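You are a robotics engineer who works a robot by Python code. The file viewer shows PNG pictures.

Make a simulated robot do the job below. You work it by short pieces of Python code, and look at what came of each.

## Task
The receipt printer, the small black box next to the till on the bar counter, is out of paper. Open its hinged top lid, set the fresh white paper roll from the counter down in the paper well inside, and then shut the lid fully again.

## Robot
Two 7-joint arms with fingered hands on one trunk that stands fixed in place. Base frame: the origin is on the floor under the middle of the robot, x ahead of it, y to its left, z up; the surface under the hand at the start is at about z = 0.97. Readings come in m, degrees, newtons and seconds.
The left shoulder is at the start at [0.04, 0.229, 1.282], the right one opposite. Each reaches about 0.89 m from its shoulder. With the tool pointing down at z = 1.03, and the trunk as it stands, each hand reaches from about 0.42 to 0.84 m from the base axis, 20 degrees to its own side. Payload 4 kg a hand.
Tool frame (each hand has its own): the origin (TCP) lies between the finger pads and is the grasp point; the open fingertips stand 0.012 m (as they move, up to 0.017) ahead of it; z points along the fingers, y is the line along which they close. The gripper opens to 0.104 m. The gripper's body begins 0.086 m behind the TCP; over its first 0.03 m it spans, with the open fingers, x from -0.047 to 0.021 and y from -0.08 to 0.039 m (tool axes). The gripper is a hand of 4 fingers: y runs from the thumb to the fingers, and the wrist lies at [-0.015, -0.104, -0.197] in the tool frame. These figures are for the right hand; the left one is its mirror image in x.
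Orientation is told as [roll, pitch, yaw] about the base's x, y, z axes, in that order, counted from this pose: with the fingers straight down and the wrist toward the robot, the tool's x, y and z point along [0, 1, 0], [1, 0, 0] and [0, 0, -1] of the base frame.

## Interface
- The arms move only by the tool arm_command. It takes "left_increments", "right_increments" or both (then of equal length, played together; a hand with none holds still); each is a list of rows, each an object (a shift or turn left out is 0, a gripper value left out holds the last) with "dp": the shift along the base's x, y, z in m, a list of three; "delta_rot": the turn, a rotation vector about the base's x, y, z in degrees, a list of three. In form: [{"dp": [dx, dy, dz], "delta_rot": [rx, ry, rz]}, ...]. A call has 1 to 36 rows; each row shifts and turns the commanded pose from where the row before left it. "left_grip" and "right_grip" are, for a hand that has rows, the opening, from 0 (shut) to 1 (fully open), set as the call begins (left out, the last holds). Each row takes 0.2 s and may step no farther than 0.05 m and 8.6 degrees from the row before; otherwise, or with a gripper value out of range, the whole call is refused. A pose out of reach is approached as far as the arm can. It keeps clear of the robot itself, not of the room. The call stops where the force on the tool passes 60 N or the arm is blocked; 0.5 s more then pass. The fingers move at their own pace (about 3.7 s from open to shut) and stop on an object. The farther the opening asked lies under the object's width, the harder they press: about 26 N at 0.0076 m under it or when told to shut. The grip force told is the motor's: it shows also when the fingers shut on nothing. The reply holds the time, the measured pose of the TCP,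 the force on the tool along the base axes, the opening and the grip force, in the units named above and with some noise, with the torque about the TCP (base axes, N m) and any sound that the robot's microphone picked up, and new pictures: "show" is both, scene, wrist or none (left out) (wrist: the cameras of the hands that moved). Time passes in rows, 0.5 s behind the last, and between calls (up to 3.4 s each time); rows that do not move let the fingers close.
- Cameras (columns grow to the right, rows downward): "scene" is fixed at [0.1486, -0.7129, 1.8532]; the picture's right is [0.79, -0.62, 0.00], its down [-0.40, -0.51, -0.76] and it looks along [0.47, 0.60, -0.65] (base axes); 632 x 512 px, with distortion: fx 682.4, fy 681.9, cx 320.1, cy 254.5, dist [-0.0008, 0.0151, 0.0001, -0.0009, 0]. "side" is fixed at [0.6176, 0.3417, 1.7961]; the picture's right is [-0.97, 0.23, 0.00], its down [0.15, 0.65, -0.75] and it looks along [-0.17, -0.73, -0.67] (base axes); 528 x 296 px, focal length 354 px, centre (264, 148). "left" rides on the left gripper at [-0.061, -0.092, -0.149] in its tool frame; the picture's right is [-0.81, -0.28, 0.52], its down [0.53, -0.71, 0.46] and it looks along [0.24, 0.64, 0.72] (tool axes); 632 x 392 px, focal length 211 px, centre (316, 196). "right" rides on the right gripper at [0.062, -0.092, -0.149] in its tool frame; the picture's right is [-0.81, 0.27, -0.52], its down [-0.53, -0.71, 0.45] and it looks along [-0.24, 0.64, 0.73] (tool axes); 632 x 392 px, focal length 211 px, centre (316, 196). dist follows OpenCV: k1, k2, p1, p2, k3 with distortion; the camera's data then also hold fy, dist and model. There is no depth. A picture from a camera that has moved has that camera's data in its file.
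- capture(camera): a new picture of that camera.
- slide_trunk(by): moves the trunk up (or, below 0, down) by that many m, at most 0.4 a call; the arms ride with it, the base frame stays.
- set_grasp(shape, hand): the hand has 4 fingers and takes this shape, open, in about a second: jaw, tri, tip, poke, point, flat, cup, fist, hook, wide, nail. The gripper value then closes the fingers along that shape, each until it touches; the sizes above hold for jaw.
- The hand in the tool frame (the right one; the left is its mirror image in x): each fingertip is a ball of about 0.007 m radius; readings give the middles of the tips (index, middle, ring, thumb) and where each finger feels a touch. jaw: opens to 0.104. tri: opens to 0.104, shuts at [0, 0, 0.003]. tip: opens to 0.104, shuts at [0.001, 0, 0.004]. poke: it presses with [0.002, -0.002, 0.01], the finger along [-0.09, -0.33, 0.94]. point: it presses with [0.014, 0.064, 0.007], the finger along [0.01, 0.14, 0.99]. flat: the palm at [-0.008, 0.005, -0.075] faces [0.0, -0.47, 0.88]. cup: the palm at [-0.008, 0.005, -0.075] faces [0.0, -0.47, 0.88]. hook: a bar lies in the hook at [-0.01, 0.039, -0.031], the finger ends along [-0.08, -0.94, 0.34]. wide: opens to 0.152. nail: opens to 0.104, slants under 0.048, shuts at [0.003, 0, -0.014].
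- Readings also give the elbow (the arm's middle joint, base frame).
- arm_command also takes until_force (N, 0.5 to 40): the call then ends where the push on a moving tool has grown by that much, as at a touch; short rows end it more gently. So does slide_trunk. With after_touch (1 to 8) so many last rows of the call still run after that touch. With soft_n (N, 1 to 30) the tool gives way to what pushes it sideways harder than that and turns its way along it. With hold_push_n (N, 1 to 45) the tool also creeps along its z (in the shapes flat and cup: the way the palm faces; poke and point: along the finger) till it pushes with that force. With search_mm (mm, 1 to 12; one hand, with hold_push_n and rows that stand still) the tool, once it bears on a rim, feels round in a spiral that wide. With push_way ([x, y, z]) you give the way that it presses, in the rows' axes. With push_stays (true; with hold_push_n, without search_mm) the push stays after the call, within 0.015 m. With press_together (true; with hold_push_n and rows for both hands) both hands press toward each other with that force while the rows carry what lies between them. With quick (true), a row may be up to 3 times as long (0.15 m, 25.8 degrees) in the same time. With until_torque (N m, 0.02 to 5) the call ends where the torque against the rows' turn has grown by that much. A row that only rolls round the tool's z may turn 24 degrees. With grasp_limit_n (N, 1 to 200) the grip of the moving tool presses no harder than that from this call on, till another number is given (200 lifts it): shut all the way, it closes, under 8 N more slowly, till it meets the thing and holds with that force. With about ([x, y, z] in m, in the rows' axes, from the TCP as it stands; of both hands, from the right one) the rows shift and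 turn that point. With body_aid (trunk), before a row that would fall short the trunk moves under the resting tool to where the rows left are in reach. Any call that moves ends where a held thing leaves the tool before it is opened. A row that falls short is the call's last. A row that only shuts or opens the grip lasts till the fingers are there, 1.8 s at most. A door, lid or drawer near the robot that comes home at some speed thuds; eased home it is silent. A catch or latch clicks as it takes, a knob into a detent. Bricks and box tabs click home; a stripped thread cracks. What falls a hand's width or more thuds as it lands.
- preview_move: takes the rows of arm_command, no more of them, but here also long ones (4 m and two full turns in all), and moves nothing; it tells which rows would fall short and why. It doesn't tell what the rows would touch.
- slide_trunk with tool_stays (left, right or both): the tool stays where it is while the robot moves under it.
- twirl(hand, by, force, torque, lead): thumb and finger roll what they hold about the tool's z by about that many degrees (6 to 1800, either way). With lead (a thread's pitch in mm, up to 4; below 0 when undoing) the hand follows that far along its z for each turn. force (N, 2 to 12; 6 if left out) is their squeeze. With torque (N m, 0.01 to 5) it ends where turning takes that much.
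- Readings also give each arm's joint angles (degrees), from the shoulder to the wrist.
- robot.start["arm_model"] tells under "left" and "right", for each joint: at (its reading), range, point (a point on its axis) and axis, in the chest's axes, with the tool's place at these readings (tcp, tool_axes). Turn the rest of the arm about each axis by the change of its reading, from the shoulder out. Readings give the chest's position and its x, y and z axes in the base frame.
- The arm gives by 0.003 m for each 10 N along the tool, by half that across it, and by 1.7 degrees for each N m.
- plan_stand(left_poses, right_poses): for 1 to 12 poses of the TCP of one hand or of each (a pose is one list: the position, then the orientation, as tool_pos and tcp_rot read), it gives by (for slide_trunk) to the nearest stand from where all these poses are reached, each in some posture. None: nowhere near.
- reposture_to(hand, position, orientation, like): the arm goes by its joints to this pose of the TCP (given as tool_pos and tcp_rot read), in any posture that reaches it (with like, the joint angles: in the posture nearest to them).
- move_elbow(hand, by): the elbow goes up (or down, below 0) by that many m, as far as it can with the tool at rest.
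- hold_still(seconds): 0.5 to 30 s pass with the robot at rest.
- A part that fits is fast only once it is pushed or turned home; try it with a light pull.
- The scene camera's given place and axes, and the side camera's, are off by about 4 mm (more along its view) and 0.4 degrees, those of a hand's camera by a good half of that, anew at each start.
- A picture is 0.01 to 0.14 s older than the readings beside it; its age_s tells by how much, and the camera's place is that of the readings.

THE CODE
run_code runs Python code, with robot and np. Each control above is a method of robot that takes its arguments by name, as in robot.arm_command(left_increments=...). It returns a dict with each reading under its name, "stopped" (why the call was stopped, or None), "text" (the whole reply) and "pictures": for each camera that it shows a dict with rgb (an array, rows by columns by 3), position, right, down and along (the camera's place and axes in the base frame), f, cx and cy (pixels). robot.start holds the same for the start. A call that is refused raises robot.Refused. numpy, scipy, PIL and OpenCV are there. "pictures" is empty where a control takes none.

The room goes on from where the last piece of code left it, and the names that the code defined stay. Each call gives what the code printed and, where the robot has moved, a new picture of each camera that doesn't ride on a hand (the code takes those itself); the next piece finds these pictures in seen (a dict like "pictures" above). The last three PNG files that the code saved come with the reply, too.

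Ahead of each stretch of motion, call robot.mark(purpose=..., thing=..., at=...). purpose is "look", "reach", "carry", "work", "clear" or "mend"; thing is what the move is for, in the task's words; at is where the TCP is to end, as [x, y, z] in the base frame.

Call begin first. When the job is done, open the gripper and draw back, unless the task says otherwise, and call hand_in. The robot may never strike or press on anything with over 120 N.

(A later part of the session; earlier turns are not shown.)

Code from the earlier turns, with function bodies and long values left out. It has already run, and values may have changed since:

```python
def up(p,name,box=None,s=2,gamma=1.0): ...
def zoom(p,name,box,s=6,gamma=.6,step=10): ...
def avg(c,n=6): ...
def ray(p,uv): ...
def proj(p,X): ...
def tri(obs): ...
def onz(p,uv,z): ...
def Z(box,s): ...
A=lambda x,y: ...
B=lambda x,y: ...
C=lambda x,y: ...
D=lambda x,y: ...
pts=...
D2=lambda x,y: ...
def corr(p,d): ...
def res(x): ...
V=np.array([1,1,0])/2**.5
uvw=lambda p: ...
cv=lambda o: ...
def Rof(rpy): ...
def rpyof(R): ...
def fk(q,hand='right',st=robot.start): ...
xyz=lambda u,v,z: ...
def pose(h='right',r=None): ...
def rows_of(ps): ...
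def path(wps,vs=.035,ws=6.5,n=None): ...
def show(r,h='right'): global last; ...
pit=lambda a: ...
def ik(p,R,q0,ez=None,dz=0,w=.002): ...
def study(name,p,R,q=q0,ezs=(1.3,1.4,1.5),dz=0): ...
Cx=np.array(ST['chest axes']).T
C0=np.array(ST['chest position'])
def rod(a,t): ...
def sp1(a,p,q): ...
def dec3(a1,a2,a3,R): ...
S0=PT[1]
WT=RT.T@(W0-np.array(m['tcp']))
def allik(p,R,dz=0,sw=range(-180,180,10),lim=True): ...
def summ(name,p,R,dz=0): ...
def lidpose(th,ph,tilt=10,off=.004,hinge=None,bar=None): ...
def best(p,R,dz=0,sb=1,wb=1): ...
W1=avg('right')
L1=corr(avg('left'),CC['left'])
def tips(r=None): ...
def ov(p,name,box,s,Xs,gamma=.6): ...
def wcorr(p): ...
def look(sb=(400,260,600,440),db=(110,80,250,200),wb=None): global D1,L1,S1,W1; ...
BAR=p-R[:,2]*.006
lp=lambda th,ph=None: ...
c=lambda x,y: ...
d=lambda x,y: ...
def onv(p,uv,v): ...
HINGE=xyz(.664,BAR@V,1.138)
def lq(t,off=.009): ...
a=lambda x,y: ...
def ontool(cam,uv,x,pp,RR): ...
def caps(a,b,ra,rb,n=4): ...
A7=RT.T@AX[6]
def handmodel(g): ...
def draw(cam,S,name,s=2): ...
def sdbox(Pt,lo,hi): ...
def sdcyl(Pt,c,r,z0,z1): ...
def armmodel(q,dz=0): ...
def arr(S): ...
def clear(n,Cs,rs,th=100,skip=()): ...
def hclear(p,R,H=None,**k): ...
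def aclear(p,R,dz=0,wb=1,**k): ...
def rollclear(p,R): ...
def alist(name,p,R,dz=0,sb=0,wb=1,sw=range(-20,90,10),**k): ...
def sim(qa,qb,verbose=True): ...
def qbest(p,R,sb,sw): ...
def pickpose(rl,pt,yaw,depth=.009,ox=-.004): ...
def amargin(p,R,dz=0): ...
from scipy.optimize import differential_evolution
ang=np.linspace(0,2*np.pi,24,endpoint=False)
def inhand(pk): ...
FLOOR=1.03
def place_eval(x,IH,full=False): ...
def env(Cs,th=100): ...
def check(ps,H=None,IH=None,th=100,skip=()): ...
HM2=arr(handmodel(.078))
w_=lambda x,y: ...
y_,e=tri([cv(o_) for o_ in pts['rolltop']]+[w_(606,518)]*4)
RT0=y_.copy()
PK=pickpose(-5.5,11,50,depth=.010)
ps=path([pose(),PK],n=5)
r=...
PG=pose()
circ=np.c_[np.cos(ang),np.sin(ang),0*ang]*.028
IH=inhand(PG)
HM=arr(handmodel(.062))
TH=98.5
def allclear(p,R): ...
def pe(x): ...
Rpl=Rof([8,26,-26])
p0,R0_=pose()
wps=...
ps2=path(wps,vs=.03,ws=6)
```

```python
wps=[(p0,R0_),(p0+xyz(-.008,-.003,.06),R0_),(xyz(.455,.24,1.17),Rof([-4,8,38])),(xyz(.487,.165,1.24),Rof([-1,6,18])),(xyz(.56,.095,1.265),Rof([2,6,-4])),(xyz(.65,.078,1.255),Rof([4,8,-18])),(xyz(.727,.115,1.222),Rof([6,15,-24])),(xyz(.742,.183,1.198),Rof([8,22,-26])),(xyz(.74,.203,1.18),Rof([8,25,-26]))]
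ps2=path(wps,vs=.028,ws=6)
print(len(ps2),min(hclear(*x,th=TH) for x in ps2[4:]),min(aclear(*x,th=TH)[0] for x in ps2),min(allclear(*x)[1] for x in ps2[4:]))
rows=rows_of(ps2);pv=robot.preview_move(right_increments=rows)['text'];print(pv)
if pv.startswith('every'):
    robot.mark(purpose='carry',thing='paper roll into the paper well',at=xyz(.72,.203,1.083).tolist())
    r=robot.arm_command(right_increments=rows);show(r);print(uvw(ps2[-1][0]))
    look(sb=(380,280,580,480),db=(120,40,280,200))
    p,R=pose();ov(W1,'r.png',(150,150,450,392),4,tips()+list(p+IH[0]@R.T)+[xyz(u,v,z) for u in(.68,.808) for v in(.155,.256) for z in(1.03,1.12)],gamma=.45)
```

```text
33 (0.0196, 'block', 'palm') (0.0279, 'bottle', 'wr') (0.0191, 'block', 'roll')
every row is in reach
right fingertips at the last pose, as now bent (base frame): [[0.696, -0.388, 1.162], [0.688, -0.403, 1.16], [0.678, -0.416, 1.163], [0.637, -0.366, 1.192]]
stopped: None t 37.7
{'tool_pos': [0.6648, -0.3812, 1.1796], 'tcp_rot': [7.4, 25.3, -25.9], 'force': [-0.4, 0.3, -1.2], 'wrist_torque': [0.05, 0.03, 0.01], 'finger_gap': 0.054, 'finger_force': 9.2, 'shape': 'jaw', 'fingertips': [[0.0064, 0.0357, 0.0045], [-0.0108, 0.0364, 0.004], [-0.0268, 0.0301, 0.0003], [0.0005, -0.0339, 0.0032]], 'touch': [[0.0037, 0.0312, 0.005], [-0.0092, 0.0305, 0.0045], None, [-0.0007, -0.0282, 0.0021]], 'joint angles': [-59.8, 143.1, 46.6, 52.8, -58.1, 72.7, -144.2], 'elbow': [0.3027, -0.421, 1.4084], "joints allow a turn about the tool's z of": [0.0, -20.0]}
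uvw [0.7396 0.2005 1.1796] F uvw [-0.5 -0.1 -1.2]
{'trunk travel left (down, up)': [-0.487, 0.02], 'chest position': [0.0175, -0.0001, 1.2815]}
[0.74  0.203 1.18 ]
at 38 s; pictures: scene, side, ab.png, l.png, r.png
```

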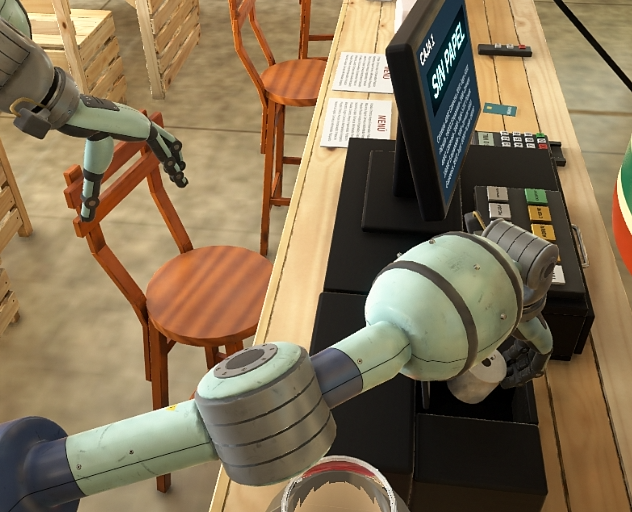

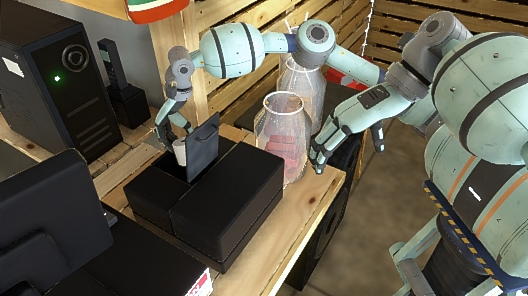

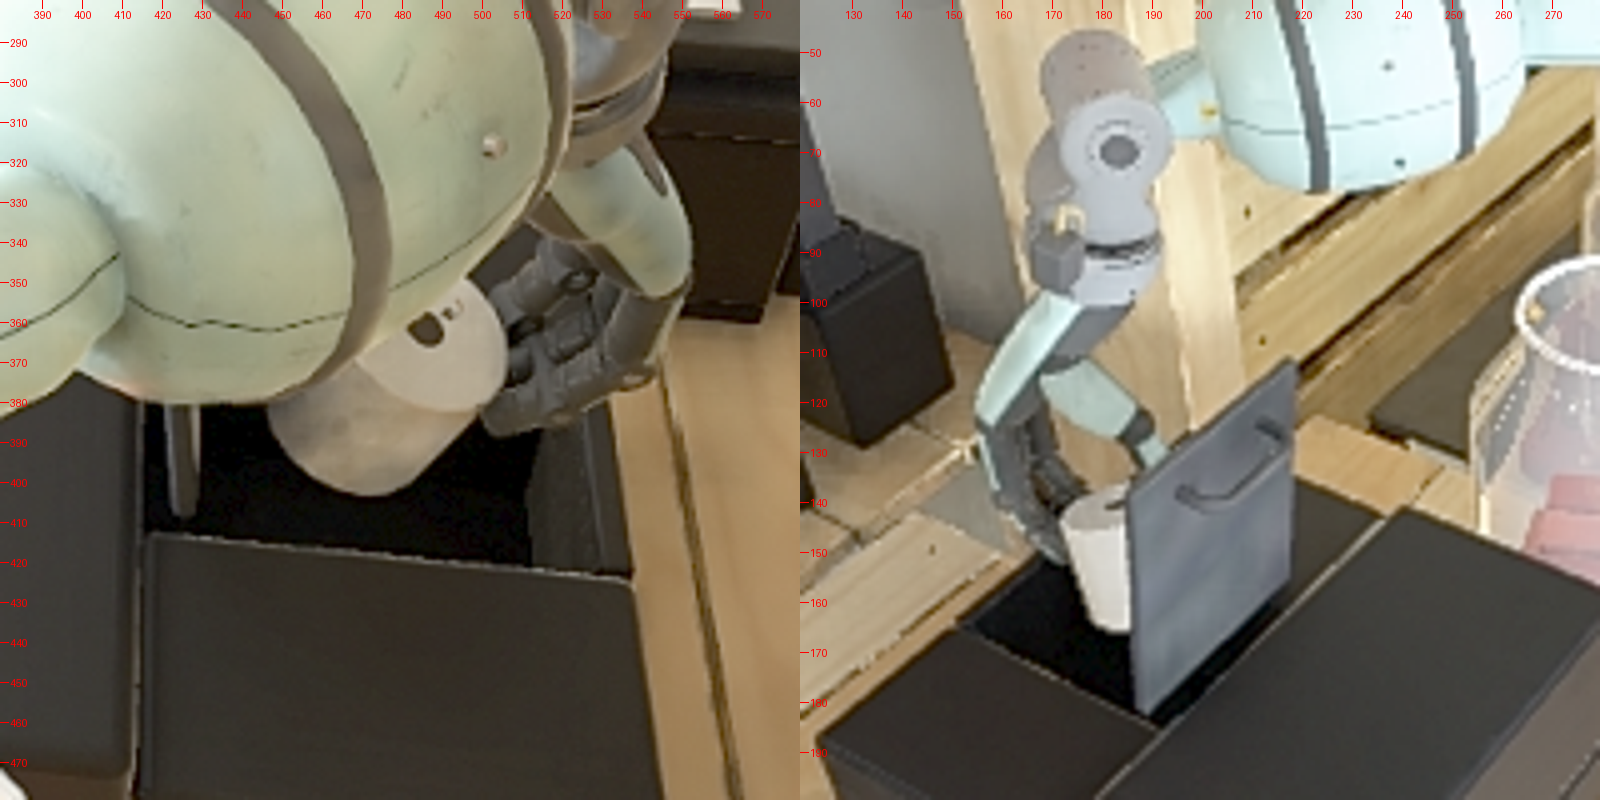

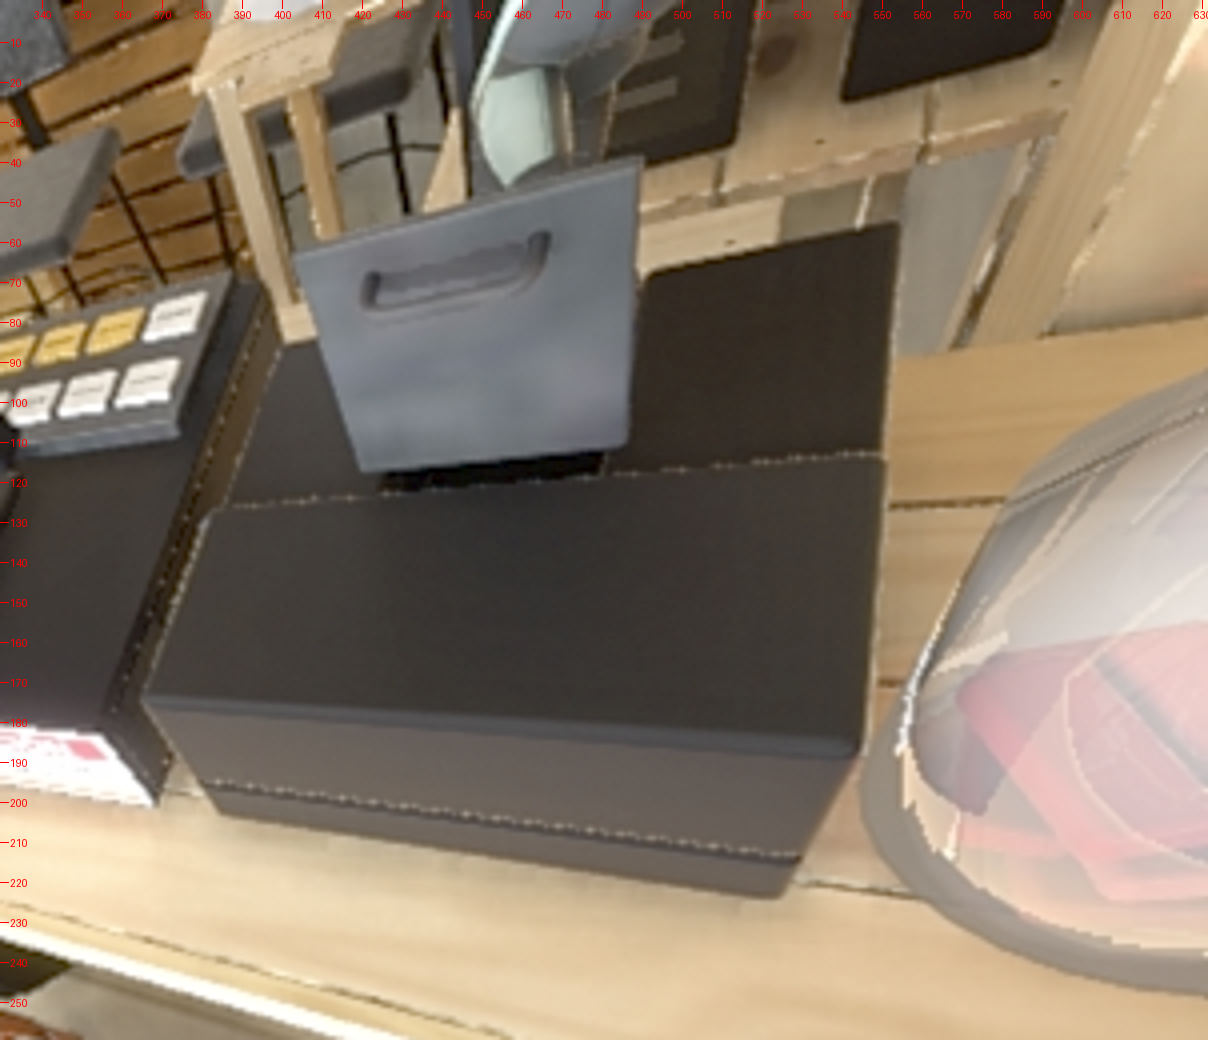

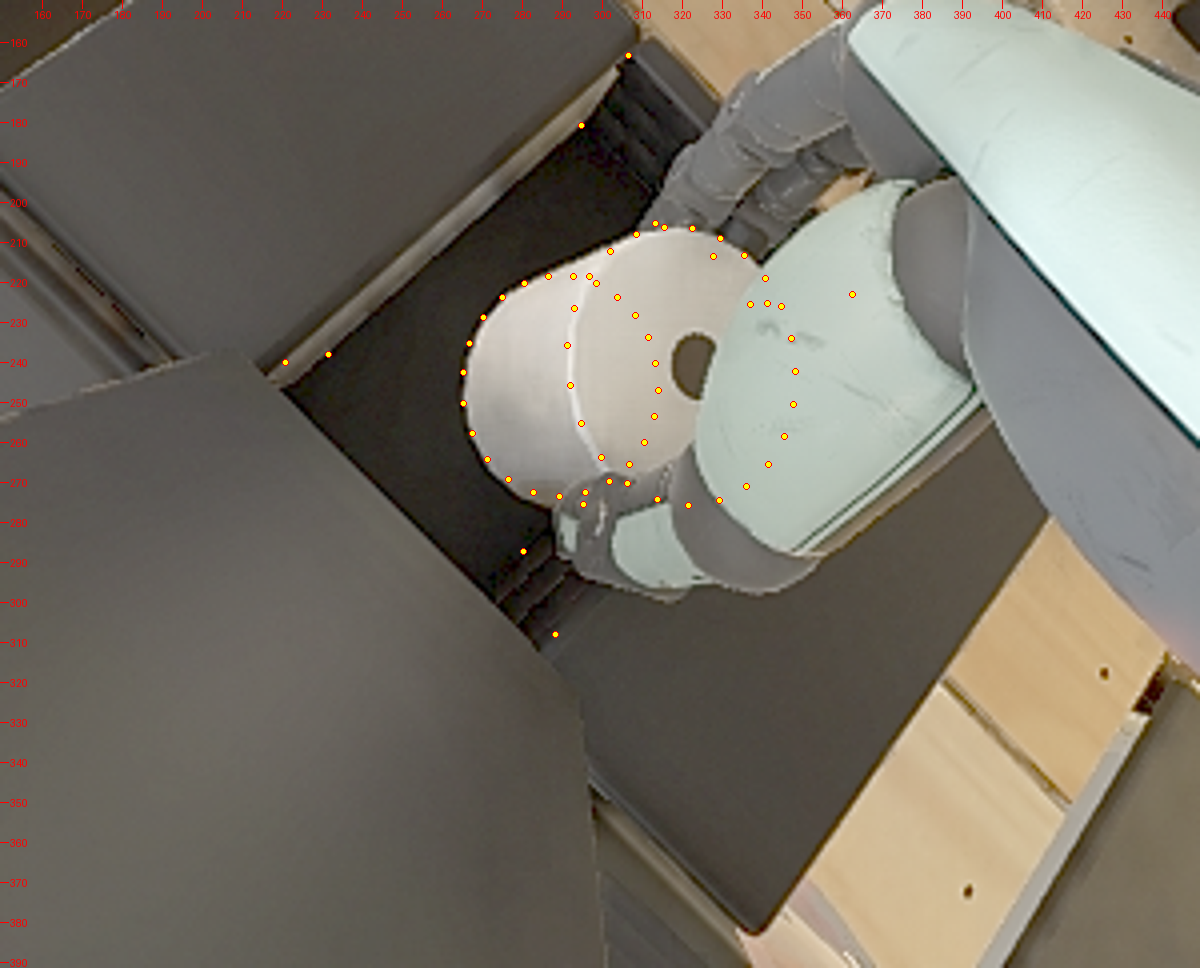

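```python
DZ=[1.07,1.083,1.10,1.12,1.135,1.15,1.18];DU=[.718,.7195,.7225,.727,.731,.735,.74]
dn=lambda z:(xyz(np.interp(z,DZ,DU),.204,z),Rpl)
ps=[pose()]+[dn(z) for z in [1.172,1.16,1.148,1.135,1.122,1.11,1.10,1.093,1.089,1.086,1.083,1.080,1.077,1.074,1.071]]
r=robot.arm_command(right_increments=rows_of(ps),until_force=2.5);show(r)
look(sb=(380,280,580,480),db=(120,40,280,200))
p,R=pose();ov(W1,'r.png',(150,130,450,372),4,tips()+list(p+IH[0]@R.T),gamma=.45);print((p+IH[0]@R.T)[:,2].min(),allclear(p,R))
```

```text
stopped: stopped in row 12 (right hand): the force on the tool changed by as much as was asked; the commanded pose now lies on the row's line, as far along as the tool got t 42.6
{'tool_pos': [0.6524, -0.3644, 1.0855], 'tcp_rot': [8.4, 26.1, -25.9], 'force': [-0.9, 0.3, -1.7], 'wrist_torque': [-0.02, -0.01, 0.05], 'finger_gap': 0.0541, 'finger_force': 8.6, 'shape': 'jaw', 'fingertips': [[0.0064, 0.0357, 0.0045], [-0.0108, 0.0364, 0.004], [-0.0268, 0.0301, 0.0003], [0.0005, -0.0339, 0.0032]], 'touch': [[0.0042, 0.0306, 0.0049], [-0.0091, 0.0311, 0.0044], None, [-0.0013, -0.0289, 0.0019]], 'joint angles': [-63.3, 141.3, 40.4, 63.3, -57.5, 59.7, -138.9], 'elbow': [0.302, -0.4337, 1.3872], "joints allow a turn about the tool's z of": [10.0, -20.0]}
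uvw [0.719  0.2036 1.0855] F uvw [-0.8 -0.4 -1.7]
{'trunk travel left (down, up)': [-0.487, 0.02], 'chest position': [0.0177, 0.0012, 1.2816], 'stopped in row 12 (right hand)': "the force on the tool changed by as much as was asked; the commanded pose now lies on the row's line, as far along as the tool got"}
1.0326859141911684 ((0.0085, 'lid', 't'), (0.015, 'Rbody', 'roll'), (0.0129, 'lid', 'wr'))
at 43 s; pictures: scene, side, ab.png, l.png, r.png
```

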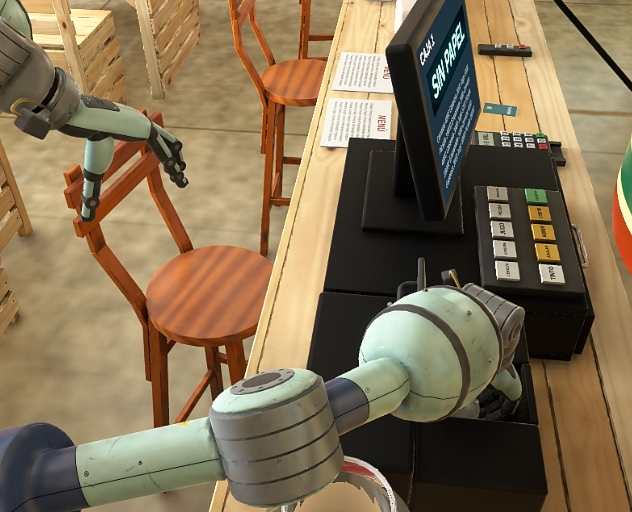

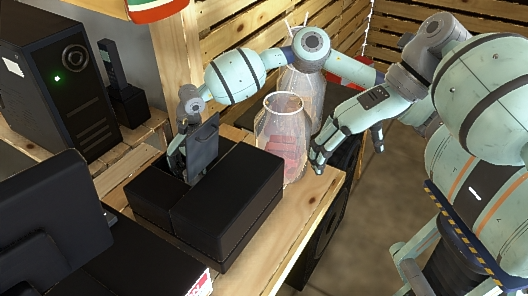

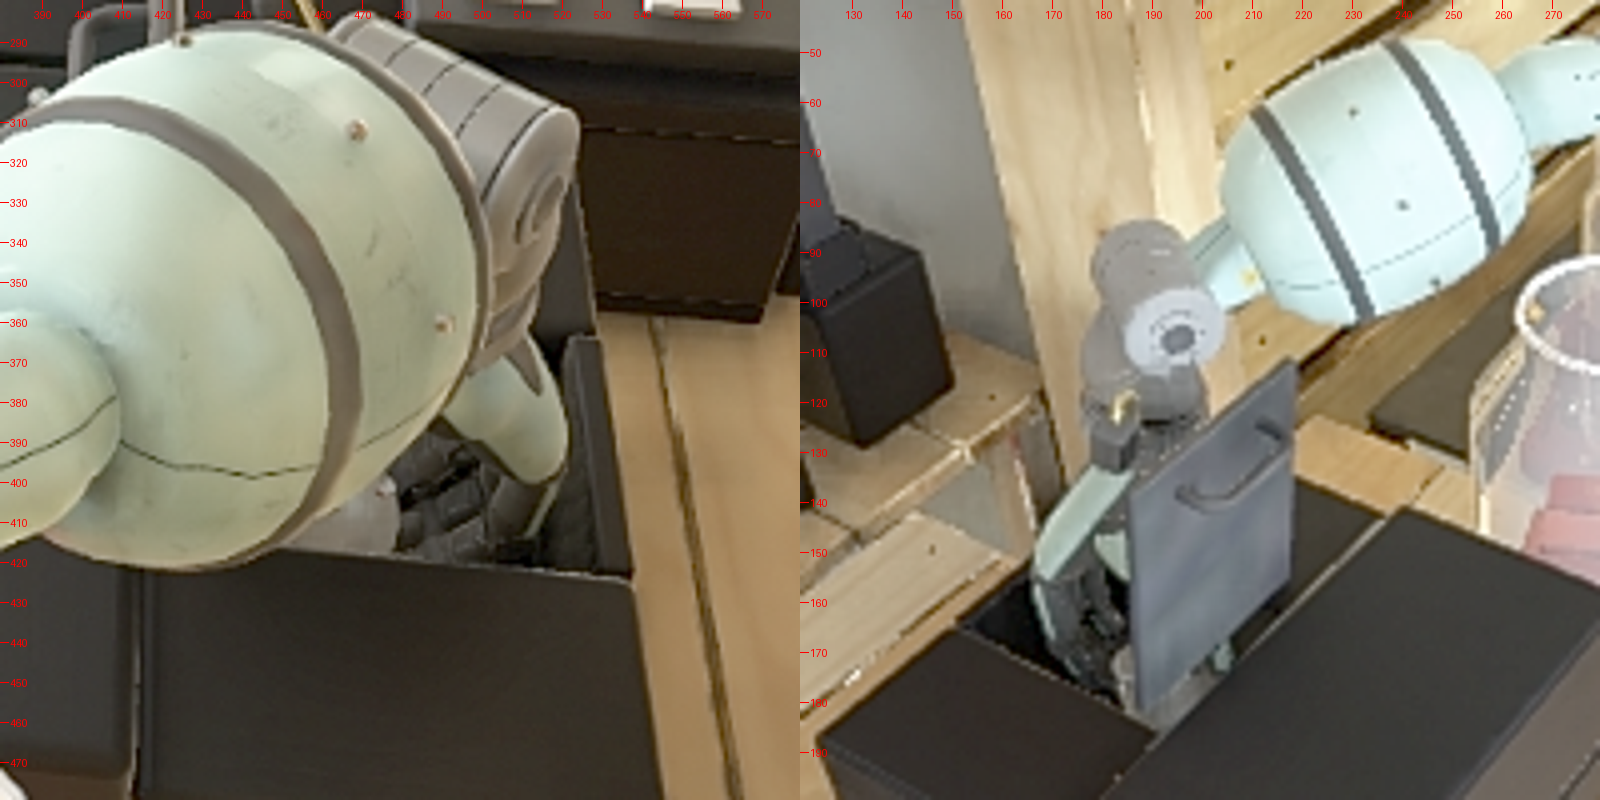

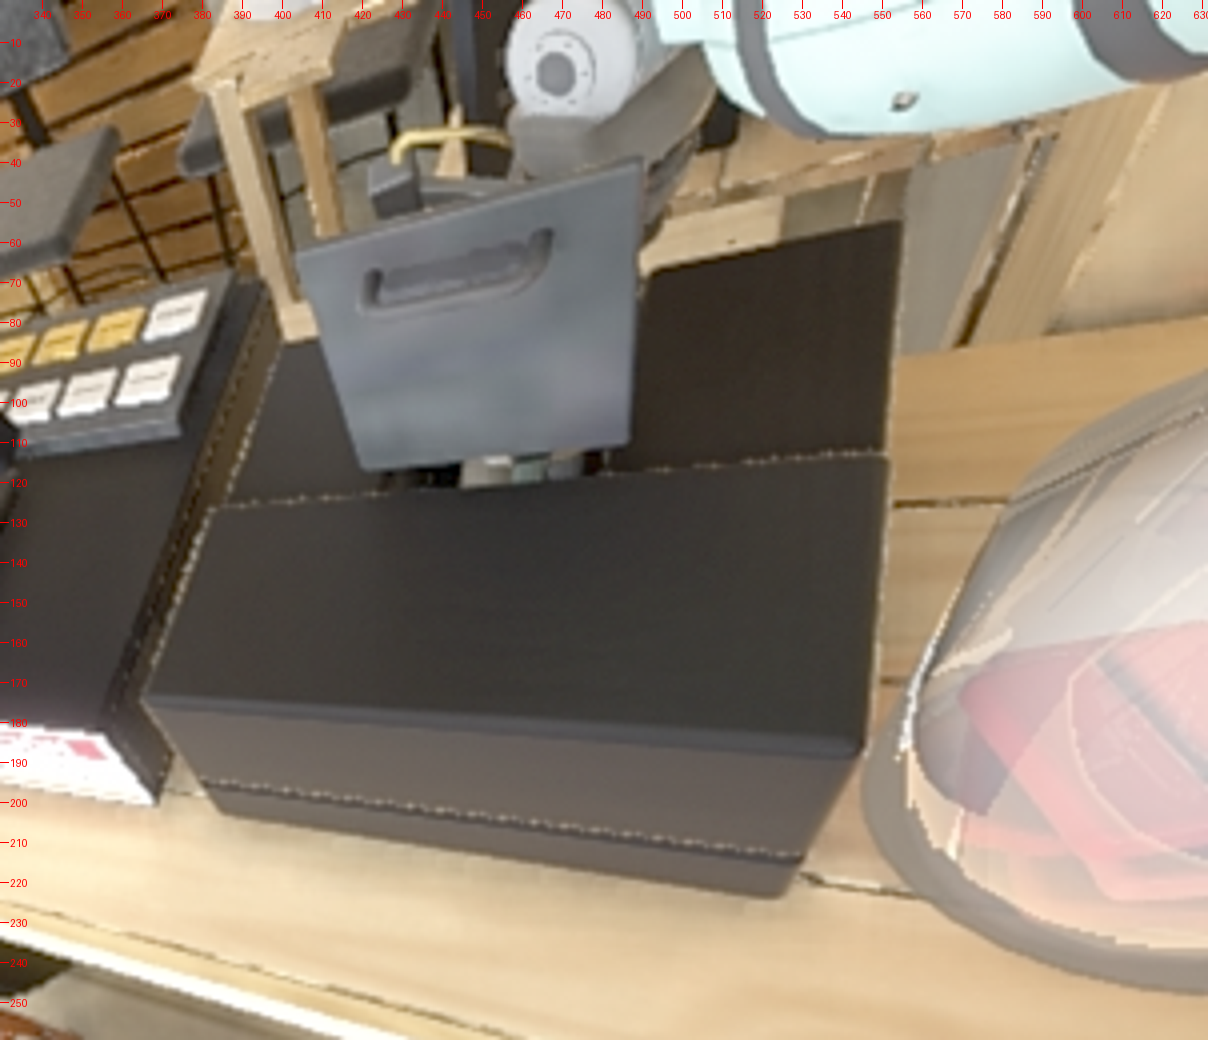

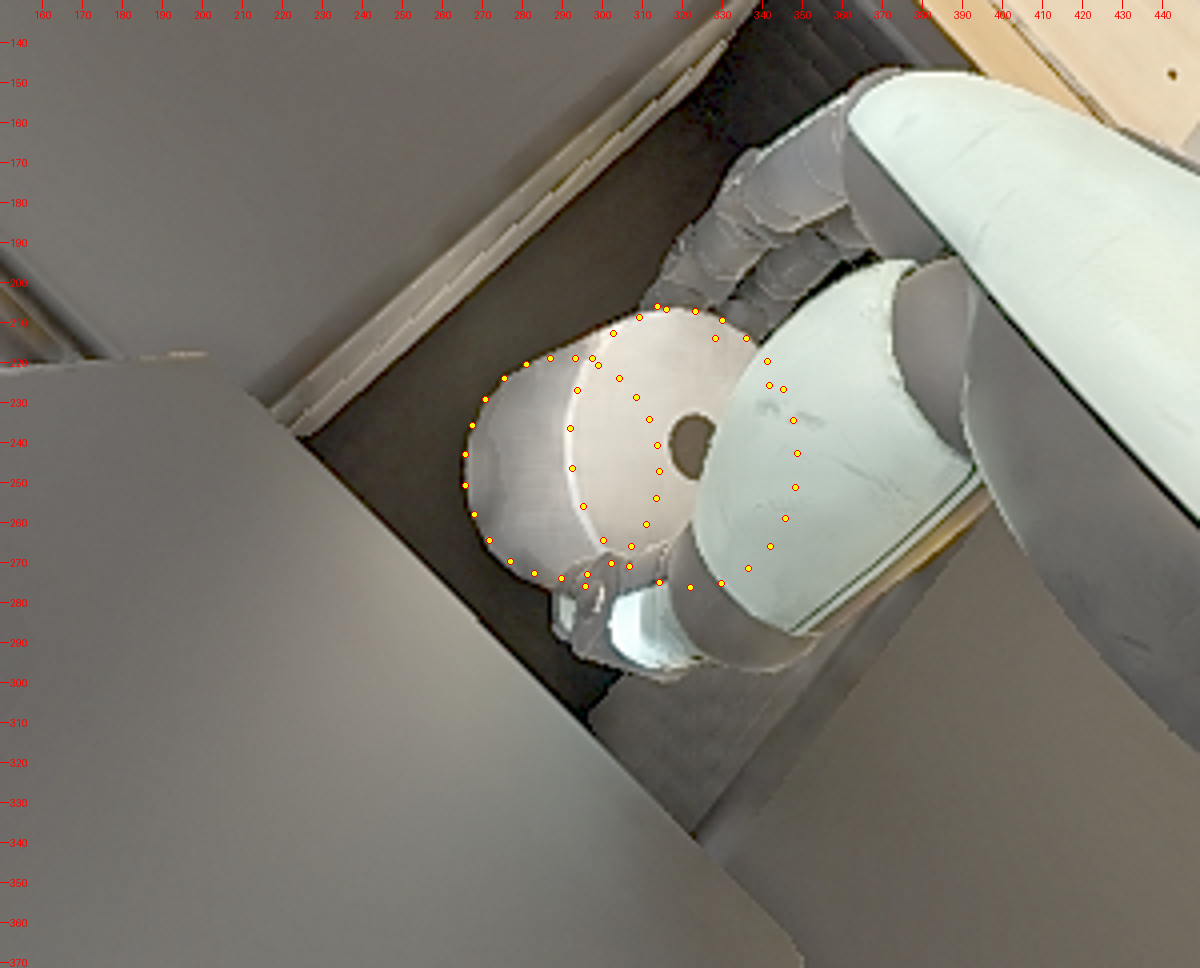

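```python
r=robot.arm_command(right_increments=[{'dp':[0,0,-.002]}]);show(r)
robot.mark(purpose='clear',thing='paper roll',at=xyz(.738,.204,1.17).tolist())
r=robot.arm_command(right_increments=[{},{}],right_grip=.62);show(r)
look(sb=(380,280,580,480),db=(120,40,280,200))
p,R=pose();ov(W1,'r.png',(150,130,450,372),4,tips(),gamma=.45)
```

```text
stopped: None t 43.0
{'tool_pos': [0.6526, -0.3643, 1.085], 'tcp_rot': [8.3, 25.9, -25.9], 'force': [-0.3, 0.6, 3.2], 'wrist_torque': [-0.02, 0.01, 0.03], 'finger_gap': 0.0541, 'finger_force': 9.1, 'shape': 'jaw', 'fingertips': [[0.0064, 0.0357, 0.0045], [-0.0108, 0.0364, 0.004], [-0.0268, 0.0301, 0.0003], [0.0007, -0.0344, 0.0033]], 'touch': [[0.0045, 0.0307, 0.0054], [-0.009, 0.0304, 0.0047], None, [-0.0009, -0.0287, 0.0021]], 'joint angles': [-63.5, 141.4, 40.5, 63.0, -57.4, 59.6, -139.1], 'elbow': [0.3019, -0.4271, 1.3857], "joints allow a turn about the tool's z of": [10.0, -20.0]}
uvw [0.7191 0.2039 1.085 ] F uvw [-0.6  0.2  3.2]
{'trunk travel left (down, up)': [-0.487, 0.02], 'chest position': [0.0174, -0.0001, 1.2816]}
stopped: None t 44.4
{'tool_pos': [0.6536, -0.3644, 1.0843], 'tcp_rot': [8.2, 26.1, -25.8], 'force': [0.8, -0.7, -0.3], 'mean force': [-0.13, 0.63, 1.15], 'wrist_torque': [-0.01, 0.02, 0.03], 'finger_gap': 0.0654, 'finger_force': 0.0, 'shape': 'jaw', 'fingertips': [[0.0058, 0.0389, 0.0034], [-0.0115, 0.0386, 0.0043], [-0.027, 0.0393, 0.0001], [0.0013, -0.0405, 0.0032]], 'joint angles': [-63.5, 141.3, 40.4, 63.2, -57.4, 59.4, -139.0], 'elbow': [0.3019, -0.4271, 1.3857], "joints allow a turn about the tool's z of": [10.0, -20.0]}
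uvw [0.7198 0.2045 1.0843] F uvw [ 1.1  0.1 -0.3]
{'trunk travel left (down, up)': [-0.487, 0.02], 'chest position': [0.0178, -0.0004, 1.2815]}
at 44 s; pictures: scene, side, ab.png, l.png, r.png
```

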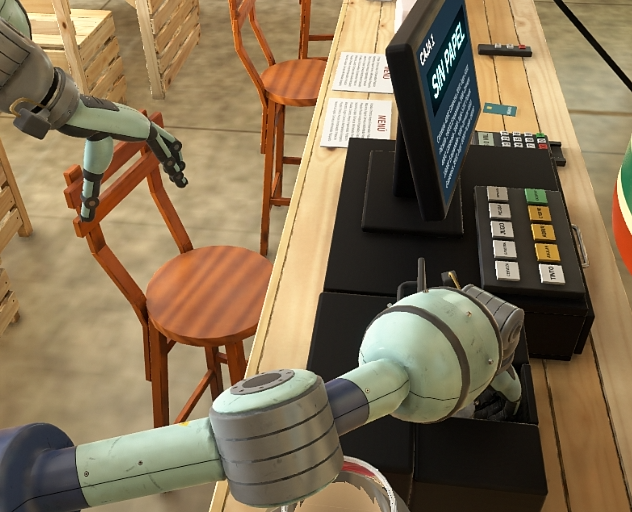

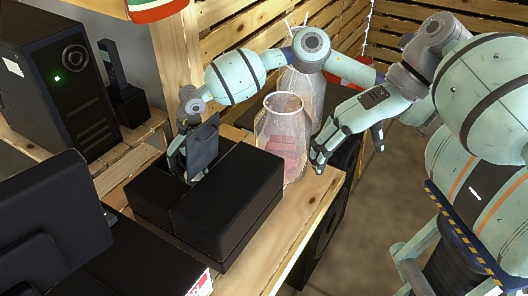

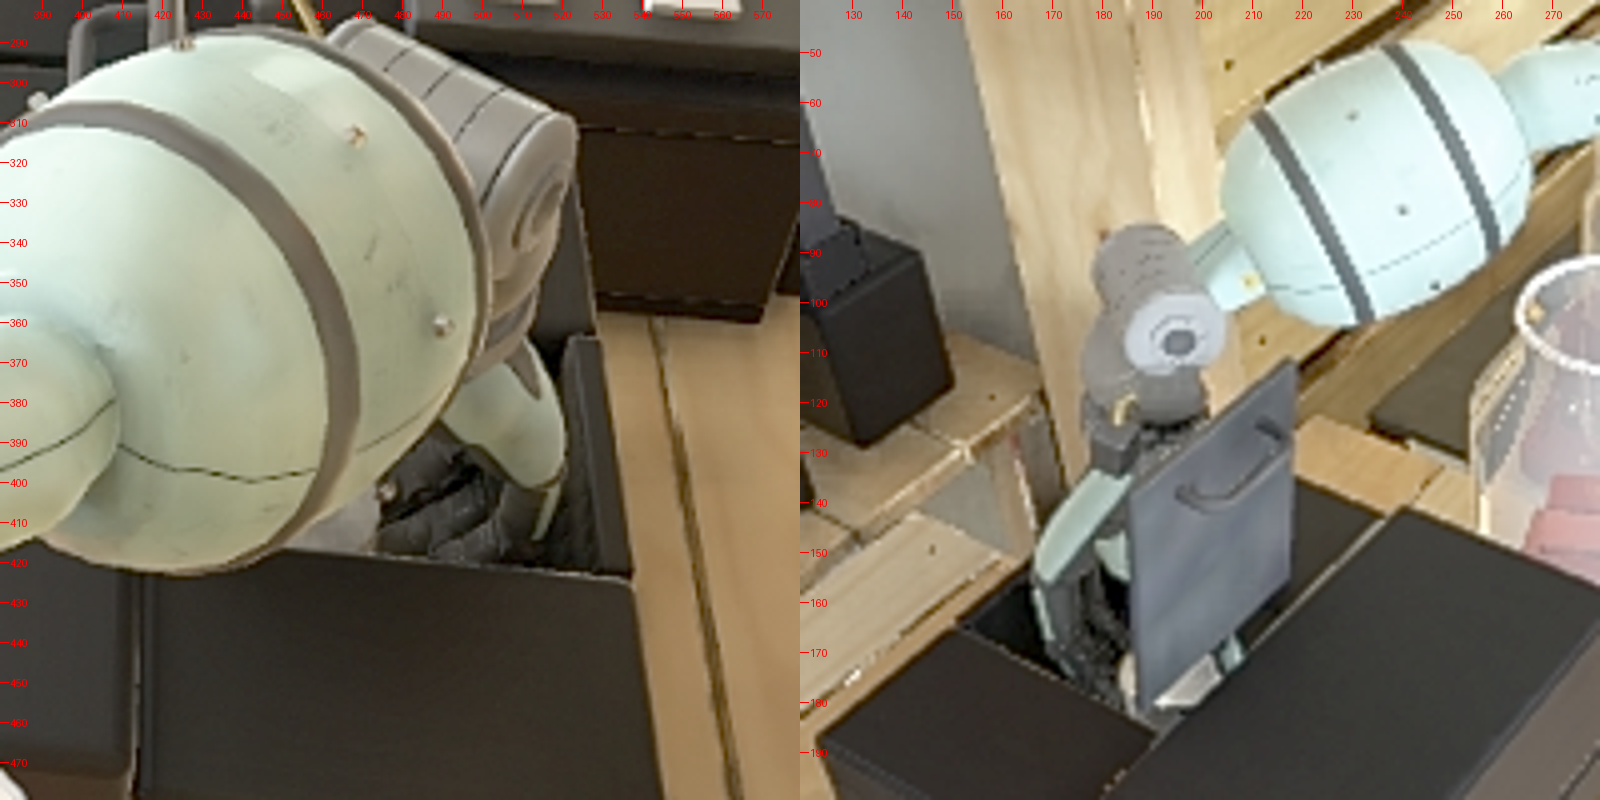

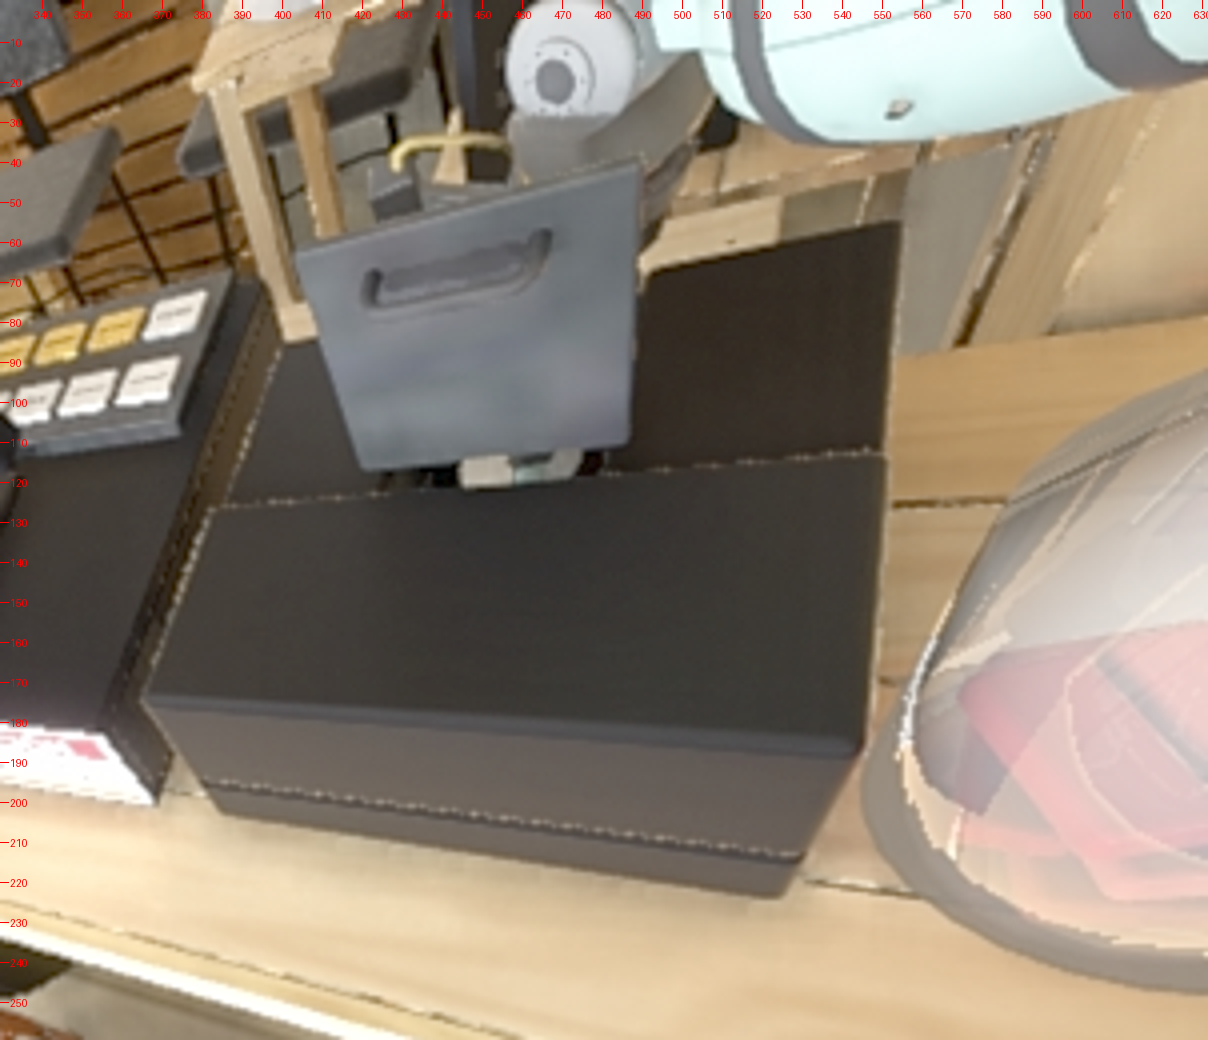

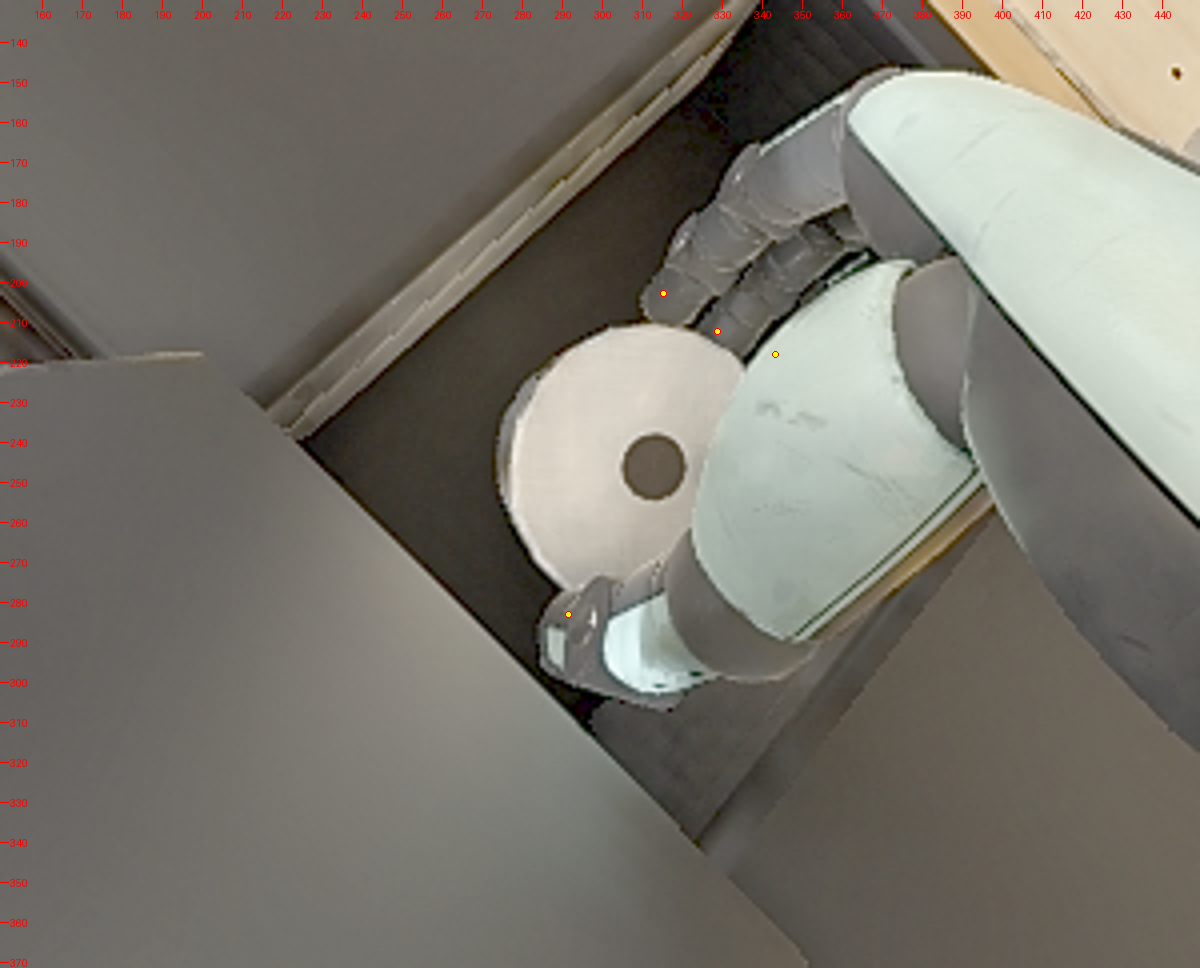

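```python
barat=lambda t:HINGE+pit(t)@(BAR-HINGE)
print(uvw(barat(98.4)))
Hout=arr(handmodel(.059))
out_=[pose()]+[dn(z) for z in [1.089,1.097,1.108,1.122,1.138,1.155,1.17]]
check(out_,Hout,None,TH)
Hn=arr(handmodel(.04))
PRE=lidpose(98.4,58,10,-.009)
wps=[out_[-1],(xyz(.735,.205,1.25),Rof([8,12,-30])),(xyz(.70,.208,1.33),Rof([9,-9,-37])),(xyz(.635,.212,1.335),Rof([10,-32,-43])),(xyz(.606,.214,1.295),Rof([10,-51,-45])),PRE]
ps3=path(wps,ws=7);check(ps3,Hn,None,TH)
print(hclear(*PRE,arr(handmodel(.028)),th=TH))
print(robot.preview_move(right_increments=rows_of(out_+ps3[1:]))['text'])
ov(L1,'l.png',(380,20,520,130),8,[barat(98.4)+V*(v-BAR@V) for v in(.185,.206,.227)])
```

```text
[0.63029597 0.21601928 1.27037194]
0 [0.72  0.204 1.084] [  8.  26. -26.] (0.009, 'far', 'r') ((0.0123, 'lid', 'wr'), [-63.0, 143.0, 38.0, 63.0, -55.0, 59.0, -140.0])
1 [0.721 0.204 1.089] [  8.  26. -26.] (0.0085, 'lid', 't') ((0.0135, 'lid', 'wr'), [-62.0, 143.0, 37.0, 63.0, -55.0, 59.0, -140.0])
2 [0.722 0.204 1.097] [  8.  26. -26.] (0.0075, 'lid', 't') ((0.0178, 'lid', 'wr'), [-62.0, 143.0, 37.0, 62.0, -54.0, 60.0, -141.0])
3 [0.724 0.204 1.108] [  8.  26. -26.] (0.0053, 'lid', 't') ((0.0253, 'lid', 'wr'), [-61.0, 143.0, 37.0, 61.0, -53.0, 61.0, -142.0])
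4 [0.728 0.204 1.122] [  8.  26. -26.] (0.0066, 'far', 'm') ((0.0361, 'lid', 'wr'), [-62.0, 142.0, 43.0, 59.0, -57.0, 65.0, -141.0])
5 [0.732 0.204 1.138] [  8.  26. -26.] (0.0122, 'lid', 't') ((0.0506, 'lid', 'wr'), [-61.0, 143.0, 43.0, 57.0, -56.0, 67.0, -143.0])
6 [0.736 0.204 1.155] [  8.  26. -26.] (0.0187, 'lid', 't') ((0.0594, 'lid', 'bulge'), [-63.0, 142.0, 49.0, 54.0, -60.0, 71.0, -143.0])
7 [0.738 0.204 1.17 ] [  8.  26. -26.] (0.0234, 'lid', 't') ((0.046, 'bottle', 'wr'), [-62.0, 143.0, 49.0, 52.0, -59.0, 73.0, -144.0])
0 [0.738 0.204 1.17 ] [  8.  26. -26.] (0.0308, 'lid', 't') ((0.046, 'bottle', 'wr'), [-62.0, 143.0, 49.0, 52.0, -59.0, 73.0, -144.0])
1 [0.738 0.204 1.177] [  8.  25. -26.] (0.0315, 'lid', 't') ((0.0427, 'bottle', 'wr'), [-61.0, 143.0, 48.0, 53.0, -59.0, 72.0, -143.0])
2 [0.738 0.204 1.193] [  8.  22. -27.] (0.033, 'lid', 't') ((0.0384, 'bottle', 'wr'), [-60.0, 141.0, 53.0, 56.0, -66.0, 73.0, -139.0])
3 [0.737 0.204 1.215] [  8.  19. -28.] (0.0341, 'lid', 't') ((0.0414, 'bottle', 'wr'), [-58.0, 138.0, 57.0, 61.0, -73.0, 74.0, -134.0])
4 [0.736 0.205 1.243] [  8.  13. -30.] (0.0338, 'lid', 't') ((0.059, 'bottle', 'wr'), [-54.0, 137.0, 56.0, 66.0, -76.0, 72.0, -129.0])
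5 [0.731 0.206 1.273] [  8.   7. -31.] (0.0308, 'lid', 't') ((0.0855, 'bottle', 'wr'), [-52.0, 135.0, 61.0, 72.0, -86.0, 74.0, -122.0])
6 [0.721 0.206 1.303] [  8.   1. -34.] (0.0274, 'lid', 't') ((0.1188, 'bottle', 'wr'), [-51.0, 132.0, 67.0, 79.0, -95.0, 77.0, -115.0])
7 [0.708 0.207 1.324] [  9.  -5. -36.] (0.0269, 'lid', 't') ((0.1469, 'jar', 'elbow'), [-49.0, 131.0, 67.0, 86.0, -102.0, 79.0, -107.0])
8 [0.694 0.208 1.331] [  9. -11. -38.] (0.0228, 'lid', 't') ((0.1481, 'jar', 'elbow'), [-48.0, 130.0, 68.0, 93.0, -109.0, 81.0, -100.0])
9 [0.676 0.21  1.333] [  9. -18. -40.] (0.0207, 'lid', 't') ((0.1444, 'jar', 'elbow'), [-49.0, 129.0, 70.0, 101.0, -117.0, 85.0, -92.0])
10 [0.656 0.211 1.334] [ 10. -24. -42.] (0.0246, 'lid', 't') ((0.117, 'left', 'wr'), [-45.0, 131.0, 66.0, 108.0, -123.0, 88.0, -83.0])
11 [0.638 0.212 1.335] [ 10. -31. -43.] (0.0336, 'lid', 't') ((0.0942, 'left', 'wr'), [-48.0, 131.0, 69.0, 114.0, -130.0, 94.0, -79.0])
12 [0.625 0.213 1.33 ] [ 10. -37. -43.] (0.0342, 'handle', 't') ((0.0774, 'left', 'wr'), [-47.0, 133.0, 64.0, 119.0, -135.0, 97.0, -72.0])
13 [0.612 0.214 1.315] [ 10. -44. -44.] (0.0286, 'handle', 't') ((0.0606, 'left', 'wr'), [-47.0, 136.0, 59.0, 124.0, -142.0, 102.0, -66.0])
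14 [0.606 0.214 1.299] [ 10. -49. -45.] (0.023, 'lid', 'm') ((0.0572, 'left', 'wr'), [-47.0, 140.0, 53.0, 127.0, -147.0, 106.0, -59.0])
15 [0.61  0.214 1.287] [ 10. -54. -45.] (0.0146, 'lid', 'm') ((0.0643, 'left', 'wr'), [-51.0, 140.0, 52.0, 128.0, -154.0, 110.0, -58.0])
16 [0.618 0.214 1.279] [ 10. -57. -45.] (0.0042, 'lid', 'm') ((0.0756, 'left', 'wr'), [-53.0, 140.0, 51.0, 127.0, -159.0, 111.0, -58.0])
17 [0.623 0.214 1.275] [ 10. -58. -45.] (-0.001, 'lid', 'm') ((0.0811, 'left', 'wr'), [-50.0, 143.0, 45.0, 127.0, -158.0, 109.0, -53.0])
(0.0017, 'lid', 'r')
every row is in reach
right fingertips at the last pose, as now bent (base frame): [[0.613, -0.3, 1.306], [0.603, -0.313, 1.305], [0.59, -0.324, 1.305], [0.58, -0.274, 1.239]]
at 44 s; pictures: scene, side, l.png
```

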